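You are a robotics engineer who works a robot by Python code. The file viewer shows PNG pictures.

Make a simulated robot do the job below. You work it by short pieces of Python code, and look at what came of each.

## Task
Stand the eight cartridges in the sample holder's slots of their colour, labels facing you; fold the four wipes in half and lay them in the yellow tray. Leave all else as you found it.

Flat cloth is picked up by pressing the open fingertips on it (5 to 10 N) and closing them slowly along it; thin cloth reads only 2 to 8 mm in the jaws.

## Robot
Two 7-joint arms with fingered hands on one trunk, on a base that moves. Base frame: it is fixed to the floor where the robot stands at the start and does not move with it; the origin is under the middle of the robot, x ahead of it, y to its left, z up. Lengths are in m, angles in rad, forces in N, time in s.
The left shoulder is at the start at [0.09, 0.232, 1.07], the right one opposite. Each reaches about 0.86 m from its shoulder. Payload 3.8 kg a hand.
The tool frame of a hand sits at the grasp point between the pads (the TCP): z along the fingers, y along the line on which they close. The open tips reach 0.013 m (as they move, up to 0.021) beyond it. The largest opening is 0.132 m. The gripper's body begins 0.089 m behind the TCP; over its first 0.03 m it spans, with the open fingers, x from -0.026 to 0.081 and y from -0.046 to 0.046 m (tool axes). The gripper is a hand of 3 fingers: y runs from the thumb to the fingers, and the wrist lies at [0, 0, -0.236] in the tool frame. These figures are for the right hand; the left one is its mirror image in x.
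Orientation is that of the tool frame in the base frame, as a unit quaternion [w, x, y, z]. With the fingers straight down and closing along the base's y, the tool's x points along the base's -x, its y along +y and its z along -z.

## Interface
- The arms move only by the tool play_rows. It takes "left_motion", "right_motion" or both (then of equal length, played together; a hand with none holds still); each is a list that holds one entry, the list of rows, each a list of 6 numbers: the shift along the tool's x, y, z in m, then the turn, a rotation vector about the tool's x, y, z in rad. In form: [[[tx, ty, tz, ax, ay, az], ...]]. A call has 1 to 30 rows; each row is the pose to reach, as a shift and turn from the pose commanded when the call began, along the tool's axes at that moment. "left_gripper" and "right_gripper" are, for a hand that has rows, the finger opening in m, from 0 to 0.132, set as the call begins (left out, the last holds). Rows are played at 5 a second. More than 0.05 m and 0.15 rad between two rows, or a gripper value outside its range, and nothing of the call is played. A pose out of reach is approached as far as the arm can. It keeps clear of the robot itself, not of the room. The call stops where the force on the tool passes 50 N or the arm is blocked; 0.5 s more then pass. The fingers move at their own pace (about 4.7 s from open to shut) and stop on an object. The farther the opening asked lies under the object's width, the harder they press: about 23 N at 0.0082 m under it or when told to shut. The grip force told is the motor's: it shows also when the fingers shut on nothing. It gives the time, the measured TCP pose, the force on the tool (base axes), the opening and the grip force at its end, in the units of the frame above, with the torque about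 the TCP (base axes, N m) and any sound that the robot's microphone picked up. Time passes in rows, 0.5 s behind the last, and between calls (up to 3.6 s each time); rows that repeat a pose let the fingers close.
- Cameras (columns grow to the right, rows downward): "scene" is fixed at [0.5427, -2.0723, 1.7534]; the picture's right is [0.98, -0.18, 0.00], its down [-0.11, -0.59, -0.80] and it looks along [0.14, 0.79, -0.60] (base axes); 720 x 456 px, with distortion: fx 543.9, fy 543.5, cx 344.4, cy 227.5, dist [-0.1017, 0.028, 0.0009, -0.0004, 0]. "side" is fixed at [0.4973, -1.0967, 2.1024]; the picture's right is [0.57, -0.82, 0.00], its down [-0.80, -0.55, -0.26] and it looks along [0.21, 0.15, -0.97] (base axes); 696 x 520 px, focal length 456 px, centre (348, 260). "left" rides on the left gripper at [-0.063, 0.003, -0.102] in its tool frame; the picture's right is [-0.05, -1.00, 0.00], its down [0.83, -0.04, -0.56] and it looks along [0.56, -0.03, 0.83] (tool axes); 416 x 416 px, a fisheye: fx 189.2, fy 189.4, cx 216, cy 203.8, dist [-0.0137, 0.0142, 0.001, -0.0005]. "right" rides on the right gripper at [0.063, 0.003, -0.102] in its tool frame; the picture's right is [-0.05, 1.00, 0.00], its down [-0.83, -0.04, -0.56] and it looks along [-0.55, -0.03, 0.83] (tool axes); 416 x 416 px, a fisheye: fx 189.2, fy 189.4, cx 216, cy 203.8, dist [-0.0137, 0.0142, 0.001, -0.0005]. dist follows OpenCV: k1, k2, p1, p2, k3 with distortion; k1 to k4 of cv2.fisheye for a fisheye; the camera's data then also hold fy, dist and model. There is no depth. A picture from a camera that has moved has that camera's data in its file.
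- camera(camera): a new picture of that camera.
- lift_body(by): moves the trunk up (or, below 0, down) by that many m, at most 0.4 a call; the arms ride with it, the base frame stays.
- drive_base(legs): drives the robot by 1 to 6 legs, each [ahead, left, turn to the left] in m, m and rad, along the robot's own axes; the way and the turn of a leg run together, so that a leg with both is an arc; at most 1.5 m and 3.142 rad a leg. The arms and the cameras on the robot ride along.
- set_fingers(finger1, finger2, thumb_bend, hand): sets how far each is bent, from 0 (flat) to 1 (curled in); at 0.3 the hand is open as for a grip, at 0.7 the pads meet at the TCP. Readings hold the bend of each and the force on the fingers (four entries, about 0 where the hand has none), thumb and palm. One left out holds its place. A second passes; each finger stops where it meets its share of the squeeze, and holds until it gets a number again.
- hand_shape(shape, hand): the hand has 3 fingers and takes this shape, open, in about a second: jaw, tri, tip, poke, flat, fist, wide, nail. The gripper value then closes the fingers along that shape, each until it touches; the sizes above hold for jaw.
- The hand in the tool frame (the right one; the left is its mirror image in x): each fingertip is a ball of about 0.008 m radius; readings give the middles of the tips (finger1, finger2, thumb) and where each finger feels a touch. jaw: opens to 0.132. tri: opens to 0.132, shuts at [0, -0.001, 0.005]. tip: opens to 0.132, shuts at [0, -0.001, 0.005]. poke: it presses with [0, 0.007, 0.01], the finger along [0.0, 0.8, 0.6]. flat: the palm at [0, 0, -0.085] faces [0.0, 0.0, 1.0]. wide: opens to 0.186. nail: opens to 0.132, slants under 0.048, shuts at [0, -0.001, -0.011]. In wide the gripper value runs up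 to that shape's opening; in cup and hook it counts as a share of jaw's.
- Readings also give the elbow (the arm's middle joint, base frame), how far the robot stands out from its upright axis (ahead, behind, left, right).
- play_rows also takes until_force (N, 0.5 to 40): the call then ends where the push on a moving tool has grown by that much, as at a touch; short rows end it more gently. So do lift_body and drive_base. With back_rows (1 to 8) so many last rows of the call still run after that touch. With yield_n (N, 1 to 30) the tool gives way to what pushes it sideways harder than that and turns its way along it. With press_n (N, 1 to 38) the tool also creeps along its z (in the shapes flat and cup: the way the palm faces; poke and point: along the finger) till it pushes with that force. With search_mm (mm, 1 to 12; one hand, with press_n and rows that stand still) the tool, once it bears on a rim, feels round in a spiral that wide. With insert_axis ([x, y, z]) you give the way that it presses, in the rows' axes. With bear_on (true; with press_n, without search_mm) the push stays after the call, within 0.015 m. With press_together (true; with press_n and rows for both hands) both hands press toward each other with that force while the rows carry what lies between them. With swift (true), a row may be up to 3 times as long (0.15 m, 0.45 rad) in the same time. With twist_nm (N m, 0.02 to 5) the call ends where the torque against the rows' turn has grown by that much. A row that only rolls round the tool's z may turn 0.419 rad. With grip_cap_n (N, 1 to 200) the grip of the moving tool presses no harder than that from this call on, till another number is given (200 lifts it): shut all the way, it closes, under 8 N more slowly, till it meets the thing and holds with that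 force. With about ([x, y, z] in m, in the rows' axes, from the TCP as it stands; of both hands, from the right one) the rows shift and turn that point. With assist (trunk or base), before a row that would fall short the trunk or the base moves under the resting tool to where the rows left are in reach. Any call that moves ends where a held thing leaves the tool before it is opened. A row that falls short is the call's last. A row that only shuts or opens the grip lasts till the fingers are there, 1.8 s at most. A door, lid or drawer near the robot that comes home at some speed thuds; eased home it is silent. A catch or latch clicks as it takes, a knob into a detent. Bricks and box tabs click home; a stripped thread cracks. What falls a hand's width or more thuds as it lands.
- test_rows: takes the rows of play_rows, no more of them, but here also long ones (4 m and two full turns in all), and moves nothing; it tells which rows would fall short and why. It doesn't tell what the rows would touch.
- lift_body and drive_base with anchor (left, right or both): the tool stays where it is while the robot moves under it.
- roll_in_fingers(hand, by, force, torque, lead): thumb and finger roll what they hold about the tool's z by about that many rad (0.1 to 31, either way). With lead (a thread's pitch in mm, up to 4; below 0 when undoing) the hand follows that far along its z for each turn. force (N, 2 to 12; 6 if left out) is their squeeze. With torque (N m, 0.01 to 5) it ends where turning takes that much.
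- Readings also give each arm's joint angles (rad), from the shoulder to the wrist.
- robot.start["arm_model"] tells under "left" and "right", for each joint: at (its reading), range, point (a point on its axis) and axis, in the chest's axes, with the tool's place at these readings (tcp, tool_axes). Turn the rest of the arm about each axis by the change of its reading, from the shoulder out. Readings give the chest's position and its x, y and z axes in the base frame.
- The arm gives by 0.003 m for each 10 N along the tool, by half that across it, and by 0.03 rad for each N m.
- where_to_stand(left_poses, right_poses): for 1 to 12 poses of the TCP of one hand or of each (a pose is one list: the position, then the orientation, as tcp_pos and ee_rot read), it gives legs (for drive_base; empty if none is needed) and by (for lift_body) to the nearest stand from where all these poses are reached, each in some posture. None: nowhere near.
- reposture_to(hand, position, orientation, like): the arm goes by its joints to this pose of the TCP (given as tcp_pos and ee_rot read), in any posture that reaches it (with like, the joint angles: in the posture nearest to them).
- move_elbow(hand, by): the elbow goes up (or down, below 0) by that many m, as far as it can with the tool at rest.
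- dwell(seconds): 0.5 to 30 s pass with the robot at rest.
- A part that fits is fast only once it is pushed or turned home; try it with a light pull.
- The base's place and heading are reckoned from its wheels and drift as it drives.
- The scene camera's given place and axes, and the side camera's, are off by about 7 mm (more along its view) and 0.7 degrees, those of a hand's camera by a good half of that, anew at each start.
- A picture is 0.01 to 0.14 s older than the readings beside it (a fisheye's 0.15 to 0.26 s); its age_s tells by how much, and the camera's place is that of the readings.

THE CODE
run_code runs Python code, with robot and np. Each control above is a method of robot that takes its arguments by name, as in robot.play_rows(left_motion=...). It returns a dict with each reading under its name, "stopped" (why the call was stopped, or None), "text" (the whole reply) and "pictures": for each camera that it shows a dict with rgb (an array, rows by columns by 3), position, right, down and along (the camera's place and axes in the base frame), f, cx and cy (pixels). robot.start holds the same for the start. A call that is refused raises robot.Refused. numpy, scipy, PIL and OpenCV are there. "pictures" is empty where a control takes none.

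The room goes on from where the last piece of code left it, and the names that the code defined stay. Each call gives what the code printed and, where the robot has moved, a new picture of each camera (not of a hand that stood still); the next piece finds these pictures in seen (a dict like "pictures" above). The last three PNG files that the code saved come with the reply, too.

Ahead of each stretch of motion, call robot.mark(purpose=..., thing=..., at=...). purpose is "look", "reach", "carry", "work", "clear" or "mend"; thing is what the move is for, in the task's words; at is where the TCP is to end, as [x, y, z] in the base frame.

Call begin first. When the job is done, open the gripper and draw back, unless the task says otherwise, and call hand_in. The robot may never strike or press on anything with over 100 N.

Request:
begin()

```text
The code runs in /workdir/runs/start0.
t: 0.0
left_tcp_pos: [0.4378, -0.0534, 1.0918]
left_ee_rot: [0.002, -0.003, 1.0, -0.004]
left_wrist_force: [0.0, 0.0, 0.0]
left_ft_torque: [0.0, 0.0, 0.0]
left_finger_gap: 0.132
left_gripper_force: 0.0
left_shape: jaw
left_bend: [0.3, 0.3, 0.3]
left_finger forces: [0.0, 0.0, 0.0, 0.0, 0.1, 0.0]
left_fingertips: [[-0.0123, 0.0738, 0.0044], [0.0123, 0.0733, 0.0054], [0.0, -0.0754, 0.0042]]
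left_joint angles: [2.674, 0.648, -1.422, 1.374, -0.963, 1.733, -0.211]
left_elbow: [0.3508, 0.227, 1.2599]
right_tcp_pos: [0.3096, -0.3635, 1.0215]
right_ee_rot: [-0.003, 0.001, 1.0, -0.002]
right_wrist_force: [0.0, 0.0, 0.0]
right_ft_torque: [0.0, 0.0, 0.0]
right_finger_gap: 0.132
right_gripper_force: 0.0
right_shape: jaw
right_bend: [0.3, 0.3, 0.3]
right_finger forces: [0.0, 0.0, 0.0, 0.0, 0.0, 0.0]
right_fingertips: [[0.012, 0.0738, 0.0049], [-0.0122, 0.0739, 0.0039], [0.0, -0.0748, 0.0038]]
right_joint angles: [-0.904, 1.796, 1.981, 2.143, -1.025, 1.89, 2.381]
right_elbow: [0.0999, -0.5461, 1.1518]
trunk travel left (down, up): [-0.353, 0.129]
robot x, y, heading: [0.0001, -0.0021, 0.003]
stands out: [0.52, 0.28, 0.3, 0.62]
chest position: [0.0462, -0.0001, 1.0516]
chest axes: [[0.8758, 0.0, -0.4826], [0.0, 1.0, 0.0], [0.4826, 0.0, 0.8758]]
at 0 s; pictures: scene, right, left, side
```

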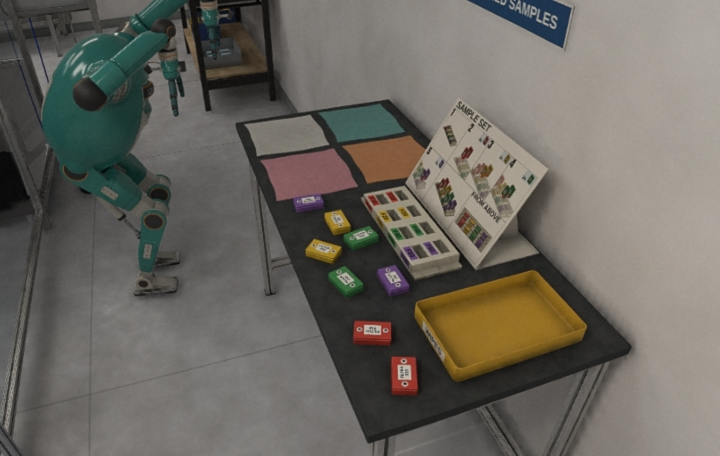

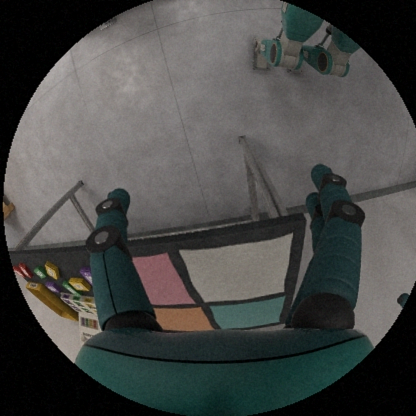

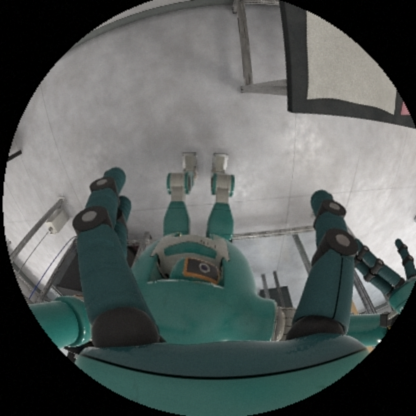

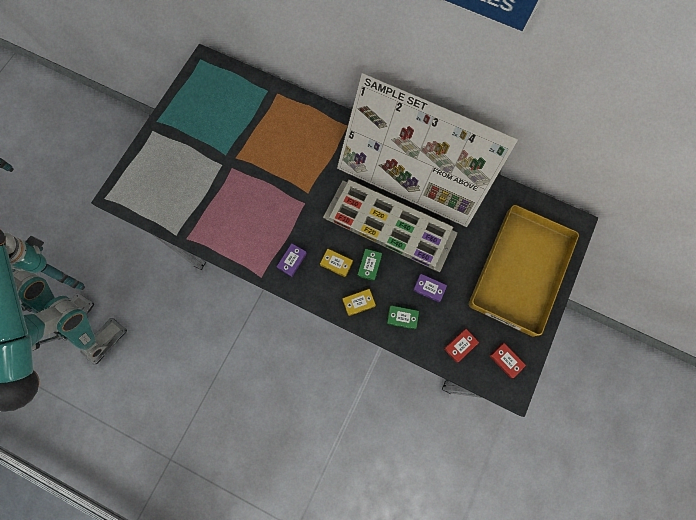

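```python
import numpy as np, cv2, os
from PIL import Image
print(os.getcwd())
s=robot.start
print(s.keys())
for k,v in s['pictures'].items():
    print(k,{a:(b if a!='rgb' else b.shape) for a,b in v.items()})
print(s['arm_model'])
def crop(img,box,sc,name):
    im=Image.fromarray(img).crop(box)
    im=im.resize((int(im.width*sc),int(im.height*sc)),Image.BICUBIC); im.save(name)
crop(s['pictures']['side']['rgb'],(260,60,600,420),3.5,'a.png')
crop(s['pictures']['scene']['rgb'],(280,90,620,420),3.5,'b.png')
```

```text
/workdir/runs/start0
dict_keys(['stopped', 'text', 't', 'left_tcp_pos', 'left_ee_rot', 'left_wrist_force', 'left_ft_torque', 'left_finger_gap', 'left_gripper_force', 'left_shape', 'left_bend', 'left_finger forces', 'left_fingertips', 'left_joint angles', 'left_elbow', 'right_tcp_pos', 'right_ee_rot', 'right_wrist_force', 'right_ft_torque', 'right_finger_gap', 'right_gripper_force', 'right_shape', 'right_bend', 'right_finger forces', 'right_fingertips', 'right_joint angles', 'right_elbow', 'trunk travel left (down, up)', 'robot x, y, heading', 'stands out', 'chest position', 'chest axes', 'pictures', 'arm_model'])
scene {'position': array([ 0.5427, -2.0723,  1.7534]), 'right': array([ 0.984 , -0.1781,  0.    ]), 'down': array([-0.1072, -0.5925, -0.7984]), 'along': array([ 0.1422,  0.7856, -0.6022]), 'f': 543.9, 'cx': 344.4, 'cy': 227.5, 'fy': 543.5, 'dist': array([-0.1017,  0.028 ,  0.0009, -0.0004,  0.    ]), 'model': 'radial', 'age_s': 0.098, 'rgb': (456, 720, 3)}
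right {'position': array([ 0.247 , -0.3594,  1.1242]), 'right': array([ 0.0546,  0.9985, -0.003 ]), 'down': array([ 0.8332, -0.0439,  0.5512]), 'along': array([ 0.5502, -0.0325, -0.8343]), 'f': 189.2, 'cx': 216.0, 'cy': 203.8, 'fy': 189.4, 'dist': array([-0.0137,  0.0142,  0.001 , -0.0005]), 'model': 'fisheye', 'age_s': 0.257, 'rgb': (416, 416, 3)}
left {'position': array([ 0.5015, -0.0479,  1.1939]), 'right': array([ 0.057 , -0.9983,  0.0077]), 'down': array([-0.8326, -0.0432,  0.5521]), 'along': array([-0.5509, -0.0379, -0.8337]), 'f': 189.2, 'cx': 216.0, 'cy': 203.8, 'fy': 189.4, 'dist': array([-0.0137,  0.0142,  0.001 , -0.0005]), 'model': 'fisheye', 'age_s': 0.194, 'rgb': (416, 416, 3)}
side {'position': array([ 0.4973, -1.0967,  2.1024]), 'right': array([ 0.5676, -0.8233,  0.    ]), 'down': array([-0.7957, -0.5487, -0.2565]), 'along': array([ 0.2112,  0.1456, -0.9666]), 'f': 455.5, 'cx': 348.0, 'cy': 260.0, 'age_s': 0.097, 'rgb': (520, 696, 3)}
{'left': {'at': [2.67419, 0.64752, -1.42227, 1.3734, -0.9629, 1.73381, -0.21049], 'range': [[-1.15192, 2.96706], [-0.40143, 2.56563], [-2.56563, 2.56563], [0.03491, 2.51327], [-2.86234, 2.86234], [-2.00713, 2.00713], [-3.00197, 3.00197]], 'point': [[0.02, 0.1739, 0.0], [0.0292, 0.2315, 0.0369], [0.0702, 0.239, 0.1242], [0.1664, 0.2269, 0.3301], [0.1883, 0.1433, 0.3798], [0.209, -0.0515, 0.4307], [0.2356, -0.052, 0.3826]], 'axis': [[0.0, -0.9553, -0.2955], [-0.8927, -0.1332, 0.4305], [-0.4237, -0.0772, -0.9025], [0.9056, -0.0145, -0.4239], [-0.1023, 0.9624, -0.2516], [0.8551, 0.2143, 0.4721], [-0.4849, 0.0085, 0.8745]], 'slides': [False, False, False, False, False, False, False], 'tcp': [0.3236, -0.0535, 0.224], 'tool_axes': [[-0.8745, -0.0054, -0.4849], [-0.0006, 1.0, -0.0101], [0.4849, -0.0085, -0.8745]]}, 'right': {'at': [-0.90443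, 1.79629, 1.98165, 2.14344, -1.02398, 1.89019, 2.38063], 'range': [[-1.15192, 2.96706], [-0.40143, 2.56563], [-2.56563, 2.56563], [0.03491, 2.51327], [-2.86234, 2.86234], [-2.00713, 2.00713], [-3.00197, 3.00197]], 'point': [[0.02, -0.1739, 0.0], [0.004, -0.2406, 0.0074], [-0.0017, -0.3341, 0.0317], [-0.0009, -0.5464, 0.1137], [0.046, -0.5019, 0.1896], [0.1326, -0.3628, 0.3084], [0.1589, -0.363, 0.2601]], 'axis': [[0.0, -0.9553, 0.2955], [-0.6181, 0.2323, 0.751], [-0.0585, -0.9663, 0.2508], [-0.8797, 0.1686, 0.4446], [0.4283, 0.6871, 0.5869], [-0.6338, 0.6914, -0.3469], [0.477, -0.0036, -0.8789]], 'slides': [False, False, False, False, False, False, False], 'tcp': [0.2454, -0.3637, 0.1007], 'tool_axes': [[-0.8789, 0.0024, -0.477], [0.0039, 1.0, -0.002], [0.477, -0.0036, -0.8789]]}}
at 0 s; pictures: a.png, b.png
```

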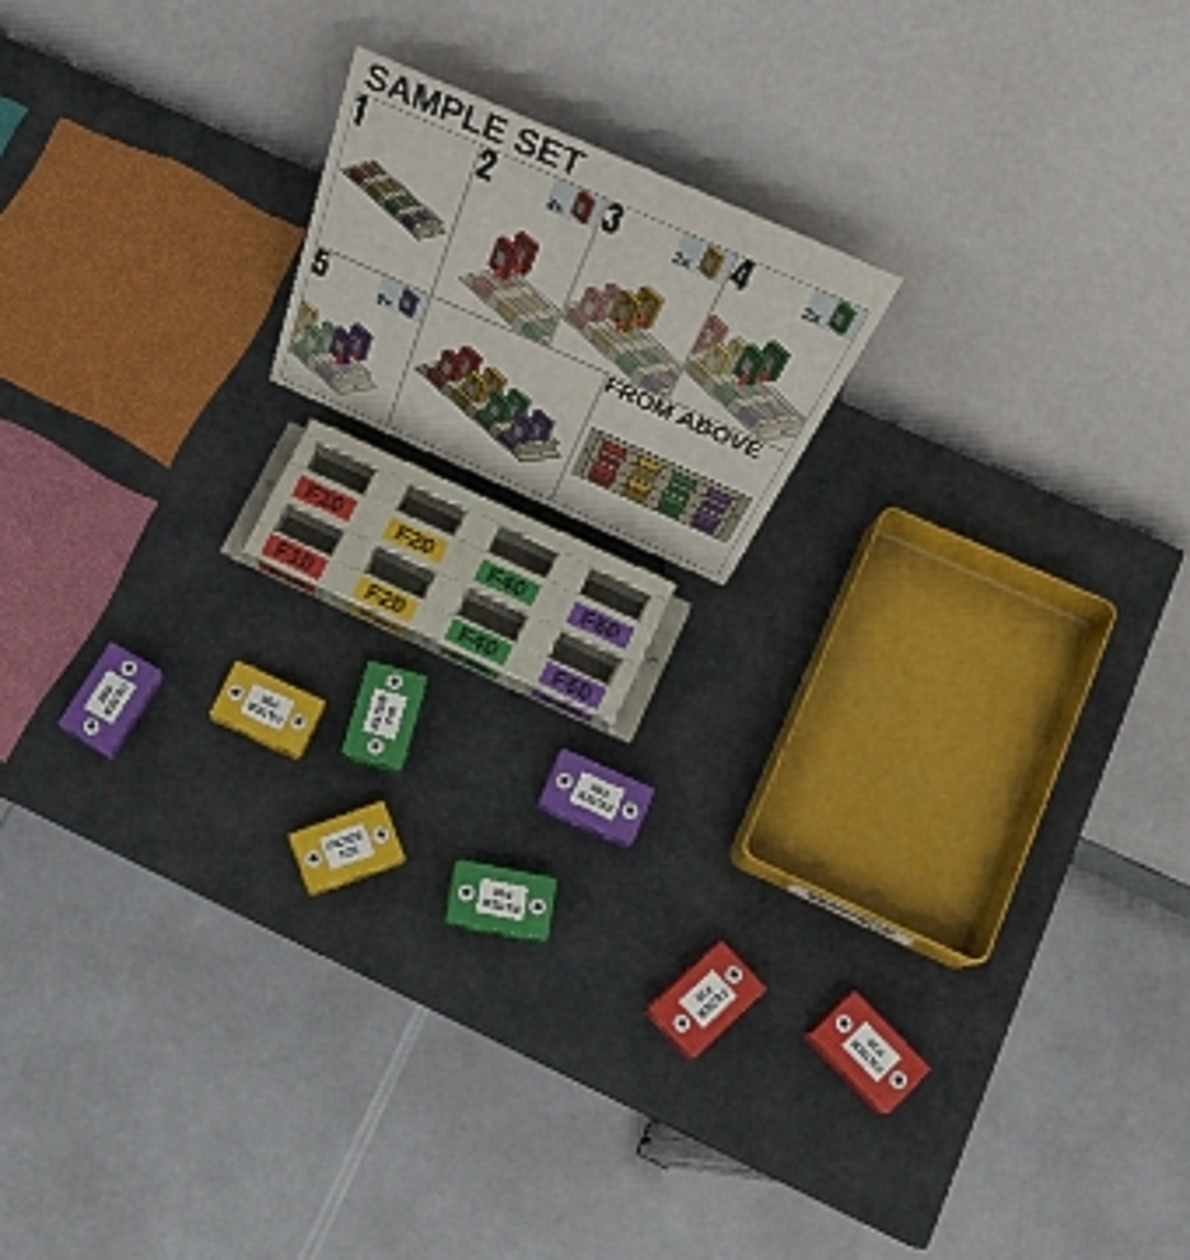

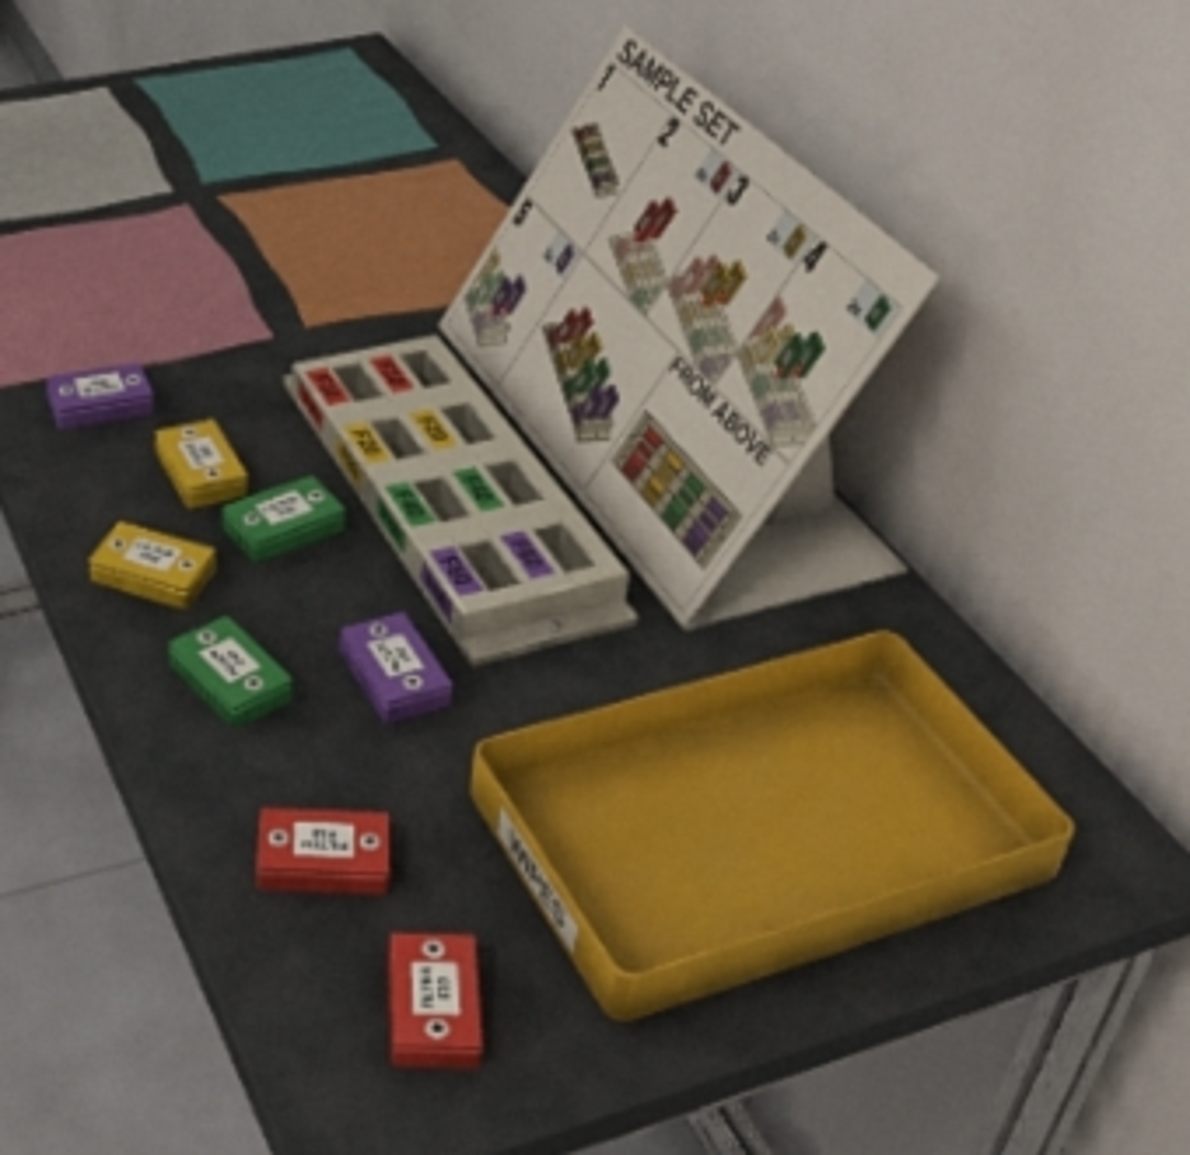

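```python
from scipy.spatial.transform import Rotation as Rot
from scipy.optimize import least_squares
def Rcam(c): return np.array([c['right'],c['down'],c['along']])
def K(c): return np.array([[c['f'],0,c['cx']],[0,c.get('fy',c['f']),c['cy']],[0,0,1.]])
def proj(c,P):
    P=np.atleast_2d(np.array(P,float)); X=(P-c['position'])@Rcam(c).T
    m=c.get('model')
    if m=='fisheye':
        r=np.hypot(X[:,0],X[:,1]); th=np.arctan2(r,X[:,2]); k=c['dist']
        thd=th*(1+k[0]*th**2+k[1]*th**4+k[2]*th**6+k[3]*th**8)
        u=X[:,:2]/np.maximum(r,1e-9)[:,None]*thd[:,None]
        return u*[c['f'],c['fy']]+[c['cx'],c['cy']]
    d=np.array(c.get('dist',np.zeros(5)),float)
    return cv2.projectPoints(X,np.zeros(3),np.zeros(3),K(c),d)[0][:,0]
def ray(c,uv):
    uv=np.atleast_2d(np.array(uv,float)); m=c.get('model')
    if m=='fisheye':
        p=(uv-[c['cx'],c['cy']])/[c['f'],c['fy']]; thd=np.linalg.norm(p,axis=1); th=thd.copy(); k=c['dist']
        for _ in range(20):
            th=thd/(1+k[0]*th**2+k[1]*th**4+k[2]*th**6+k[3]*th**8)
        X=np.c_[p/np.maximum(thd,1e-9)[:,None]*np.sin(th)[:,None],np.cos(th)]
    else:
        d=np.array(c.get('dist',np.zeros(5)),float)
        p=cv2.undistortPointsIter(uv[:,None,:],K(c),d,None,None,(3,50,1e-9))[:,0]
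        X=np.c_[p,np.ones(len(p))]
    D=X@Rcam(c); return D/np.linalg.norm(D,axis=1)[:,None]
def onz(c,uv,z):
    D=ray(c,uv); t=(z-c['position'][2])/D[:,2]; return c['position']+D*t[:,None]
def tri(obs):
    A=np.zeros((3,3));b=np.zeros(3)
    for c,uv in obs:
        d=ray(c,uv)[0];M=np.eye(3)-np.outer(d,d);A+=M;b+=M@c['position']
    P=np.linalg.solve(A,b)
    return P,[np.round(proj(c,P)[0]-uv,1) for c,uv in obs]
def avg(cam,n=8):
    L=[robot.camera(camera=cam)['pictures'][cam] for _ in range(n)]
    c=dict(L[-1]); c['rgb']=np.mean([l['rgb'].astype(float) for l in L],0).round().astype(np.uint8); return c
np.set_printoptions(precision=4,suppress=True,linewidth=160)
S0=avg('side');C0=avg('scene')
def crop(img,box,sc,name,gain=1.0,grid=0):
    from PIL import ImageDraw
    img=np.clip(img.astype(float)*gain,0,255).astype(np.uint8)
    im=Image.fromarray(img).crop(box)
    im=im.resize((int(im.width*sc),int(im.height*sc)),Image.BICUBIC)
    if grid:
        d=ImageDraw.Draw(im)
        for x in range((box[0]//grid+1)*grid,box[2],grid):
            X=(x-box[0]+.5)*sc; d.line([(X,0),(X,8)],fill=(0,255,255)); d.text((X+2,8),str(x),fill=(0,255,255))
        for y in range((box[1]//grid+1)*grid,box[3],grid):
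            Y=(y-box[1]+.5)*sc; d.line([(0,Y),(8,Y)],fill=(0,255,255)); d.text((10,Y-4),str(y),fill=(0,255,255))
    im.save(name)
for n,a,b in [('tabNL',(92,203),(236,123)),('tabFL',(199.5,44),(388,99)),('tabNR',(525,416),(368,437)),('tabFR',(598,217.5),(632,346))]:
    print(n,tri([(S0,np.array(a)),(C0,np.array(b))]))
crop(S0['rgb'],(310,165,470,285),8,'a.png',1.3,10)
crop(C0['rgb'],(345,175,475,290),8,'b.png',1.4,10)
crop(S0['rgb'],(335,65,525,235),6.5,'c.png',1.3,10)
```

```text
tabNL (array([ 0.4798, -0.1945,  0.8564]), [array([-1.4,  1.8]), array([ 1.8, -0.2])])
tabFL (array([ 1.0783, -0.1161,  0.8718]), [array([-1. ,  1.6]), array([ 1.4, -0.5])])
tabNR (array([ 0.6865, -1.529 ,  0.8439]), [array([-0.2,  0.3]), array([ 0.5, -0.1])])
tabFR (array([ 1.2915, -1.4354,  0.855 ]), [array([ 1. , -0.9]), array([-1.7,  0.7])])
at 0 s; pictures: a.png, b.png, c.png
```

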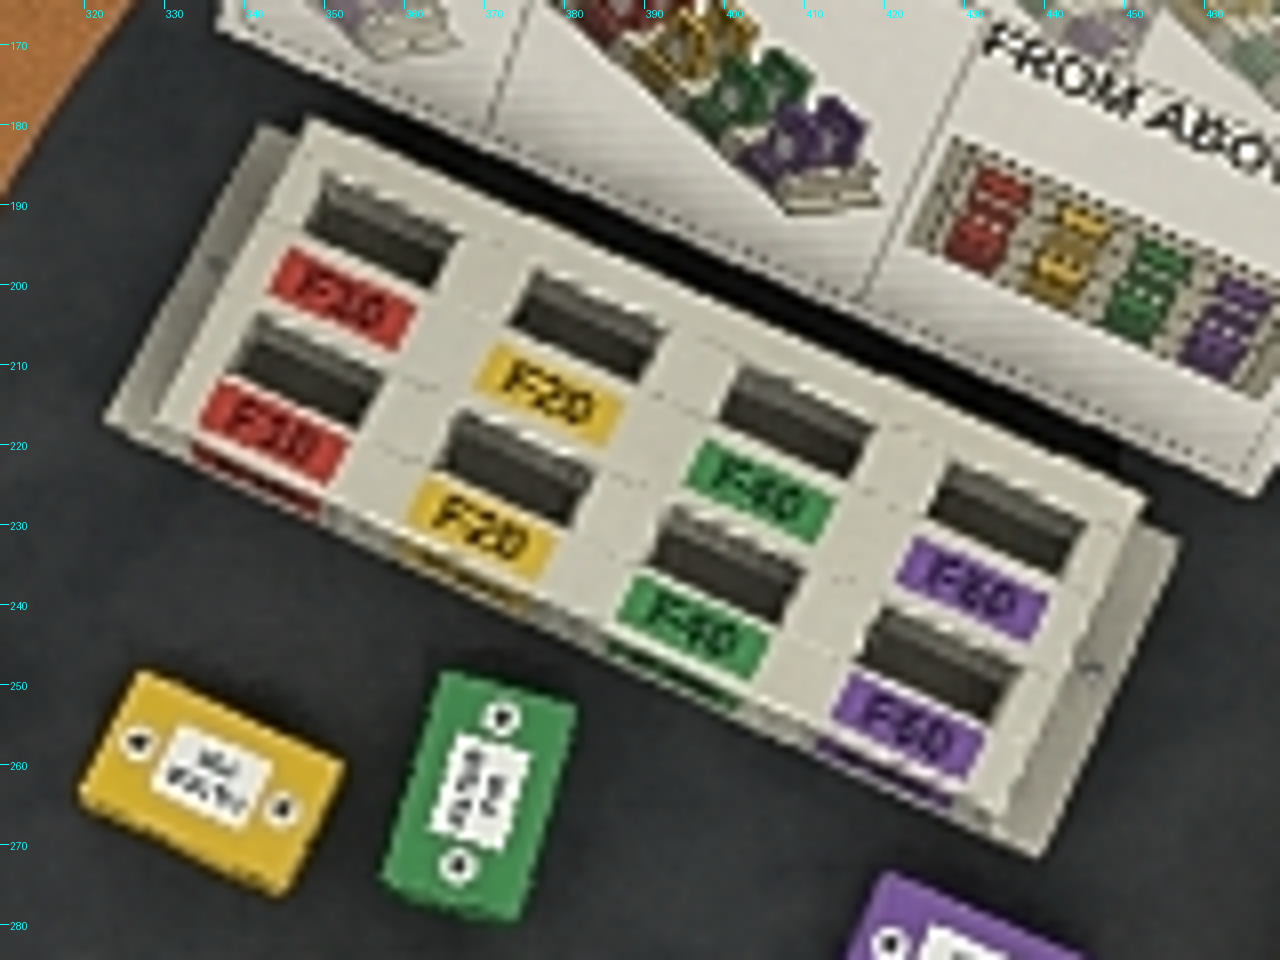

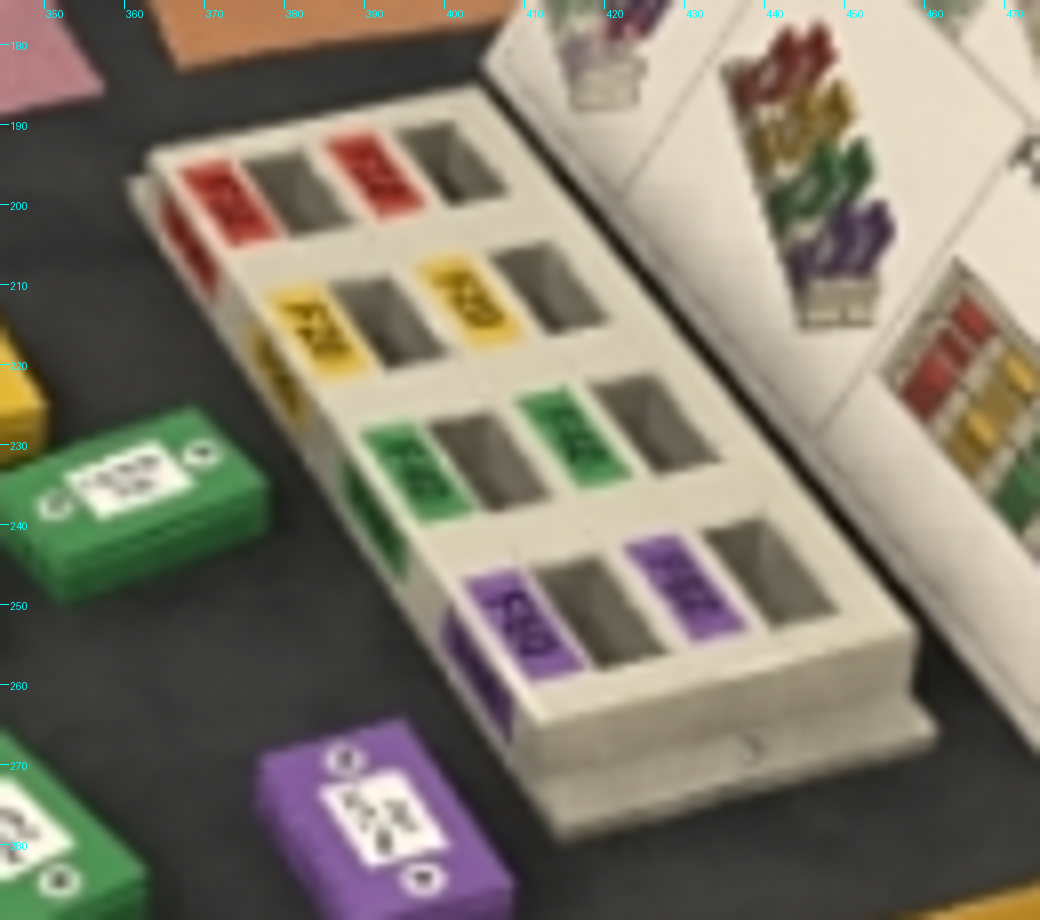

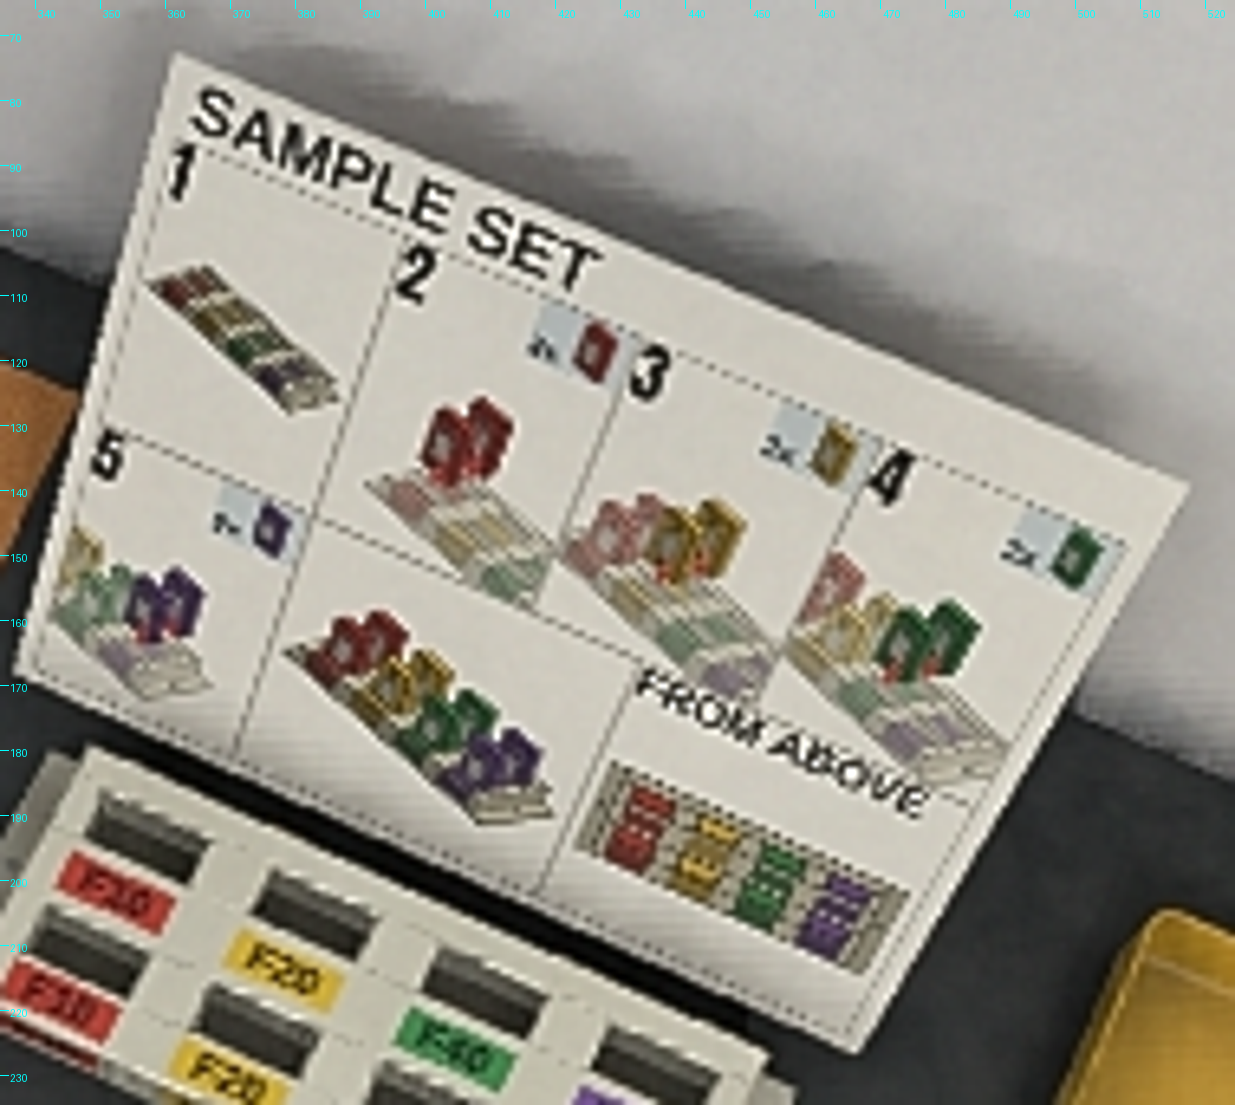

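```python
def sp(X,Y,box=(310,165),sc=8): return np.array([X/sc+box[0]-.5,Y/sc+box[1]-.5])
def cp(X,Y): return sp(X,Y,(345,175),8)
pts={'hFL':(sp(309,118),cp(477,86)),'hFR':(sp(1147,497),cp(917,632)),'hNR':(sp(993,822),cp(541,722)),'hNL':(sp(157,417),cp(148,152)),
'bNR':(sp(1040,857),cp(562,837)),'bFR':(sp(1182,540),cp(937,738)),'bNL':(sp(104,418),cp(127,180)),
'gport1':(sp(502,717),cp(202,454)),'gport2':(sp(458,865),cp(55,503)),'pport':(sp(890,943),cp(346,761)),
'lR1':(sp(272,433),cp(229,203)),'lR2':(sp(343,298),cp(375,175)),'lY1':(sp(481,528),cp(318,331)),'lY2':(sp(548,395),cp(470,302)),'lG1':(sp(692,629),cp(417,472)),'lG2':(sp(762,491),cp(573,437)),'lP1':(sp(908,727),cp(525,625)),'lP2':(sp(972,588),cp(686,588))}
for k,(a,b) in pts.items(): print(k,*tri([(S0,a),(C0,b)]))
crop(S0['rgb'],(270,230,540,390),4.6,'a.png',1.3,10)
crop(C0['rgb'],(280,185,440,405),5,'b.png',1.4,10)
crop(S0['rgb'],(80,35,360,290),4.4,'c.png',1.3,10)
```

```text
hFL [ 0.9573 -0.7783  0.8937] [array([-0.5,  0.7]), array([ 0.7, -0.2])]
hFR [ 1.0094 -1.1015  0.8891] [array([-0.1,  0.1]), array([0.1, 0. ])]
hNR [ 0.8811 -1.1192  0.8866] [array([ 0.3, -0.4]), array([-0.6,  0.2])]
hNL [ 0.8312 -0.7991  0.8934] [array([-0.8,  1.2]), array([ 1.3, -0.4])]
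bNR [ 0.8863 -1.1398  0.858 ] [array([-0.2,  0.2]), array([ 0.3, -0.1])]
bFR [ 1.0137 -1.1203  0.861 ] [array([-0.2,  0.3]), array([ 0.3, -0.1])]
bNL [ 0.828  -0.7771  0.867 ] [array([-0.7,  1. ]), array([ 1.1, -0.3])]
gport1 [ 0.8148 -0.9584  0.8784] [array([-0.5,  0.7]), array([ 0.8, -0.2])]
gport2 [ 0.7621 -0.9754  0.8782] [array([-0.5,  0.7]), array([ 0.9, -0.2])]
pport [ 0.8251 -1.1127  0.8752] [array([-0.3,  0.4]), array([ 0.6, -0.1])]
lR1 [ 0.8512 -0.8357  0.8927] [array([-0.5,  0.7]), array([ 0.8, -0.2])]
lR2 [ 0.9068 -0.8275  0.8929] [array([-0.6,  0.8]), array([ 0.9, -0.3])]
lY1 [ 0.864  -0.9157  0.8921] [array([-0.5,  0.7]), array([ 0.8, -0.2])]
lY2 [ 0.9191 -0.9075  0.8914] [array([-0.4,  0.5]), array([ 0.6, -0.2])]
lG1 [ 0.8765 -0.9965  0.8909] [array([-0.3,  0.3]), array([ 0.4, -0.1])]
lG2 [ 0.9317 -0.9892  0.8926] [array([-0.4,  0.5]), array([ 0.6, -0.2])]
lP1 [ 0.8898 -1.077   0.89  ] [array([-0.2,  0.2]), array([ 0.3, -0. ])]
lP2 [ 0.9449 -1.0686  0.8901] [array([-0.2,  0.3]), array([ 0.3, -0.1])]
at 0 s; pictures: a.png, b.png, c.png
```

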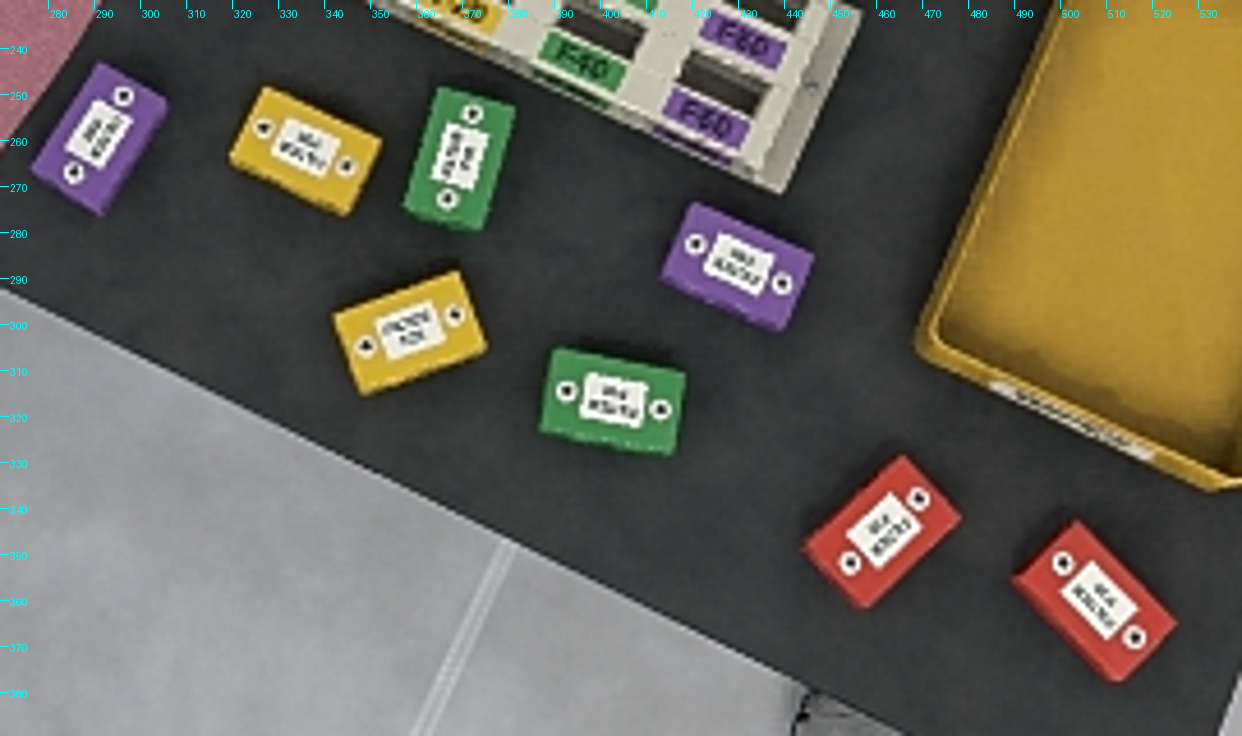

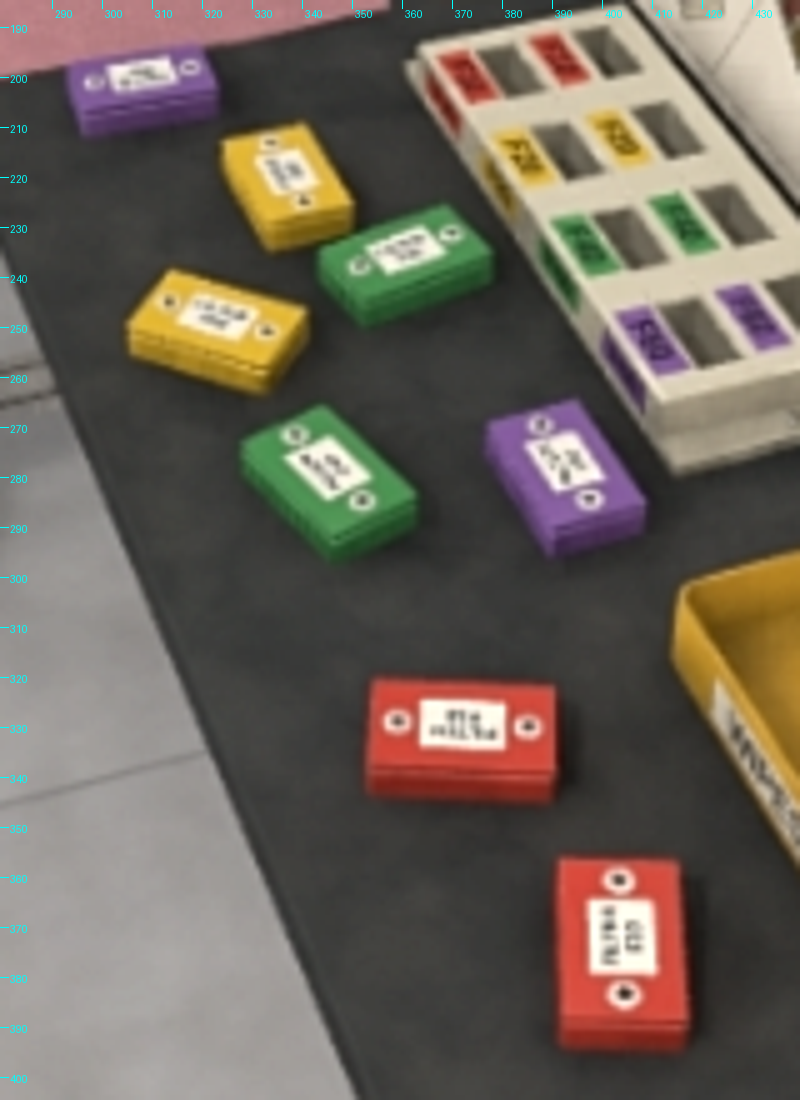

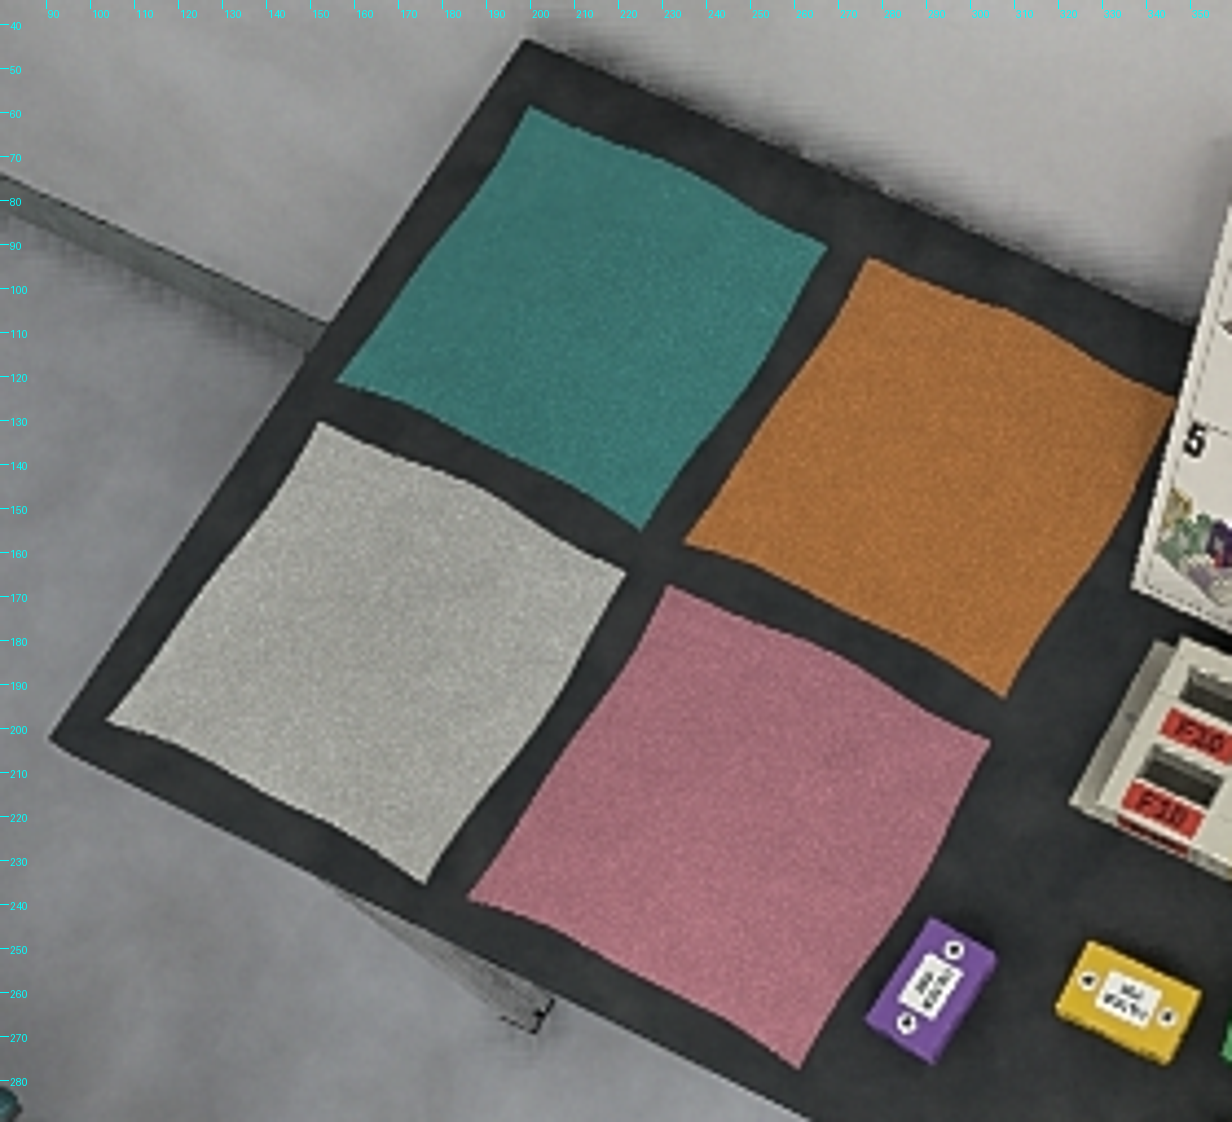

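```python
def sa(X,Y): return sp(X,Y,(270,230),4.6)
def cb(X,Y): return sp(X,Y,(280,185),5)
def sc_(X,Y): return sp(X,Y,(80,35),4.4)
ports={'P1':[(sa(124,96),cb(190,67)),(sa(74,172),cb(95,82))],
'Y1':[(sa(264,128),cb(271,142)),(sa(346,166),cb(304,202))],
'G1':[(sa(473,113),cb(452,234)),(sa(448,199),cb(360,265))],
'Y2':[(sa(366,346),cb(169,301)),(sa(456,315),cb(267,331))],
'G2':[(sa(567,391),cb(295,434)),(sa(661,409),cb(362,500))],
'P2':[(sa(695,244),cb(541,425)),(sa(782,283),cb(590,498))],
'R1':[(sa(919,498),cb(528,726)),(sa(851,563),cb(398,720))],
'R2':[(sa(1063,563),cb(619,880)),(sa(1135,637),cb(625,994))]}
crop(C0['rgb'],(225,90,445,210),5.5,'a.png',1.5,10)
R0=avg('right',6);L0=avg('left',6)
crop(R0['rgb'],(0,190,330,350),3.8,'b.png',1.5,10)
crop(L0['rgb'],(250,0,416,150),6,'c.png',1.3,10)
```

```text
at 0 s; pictures: a.png, b.png, c.png
```

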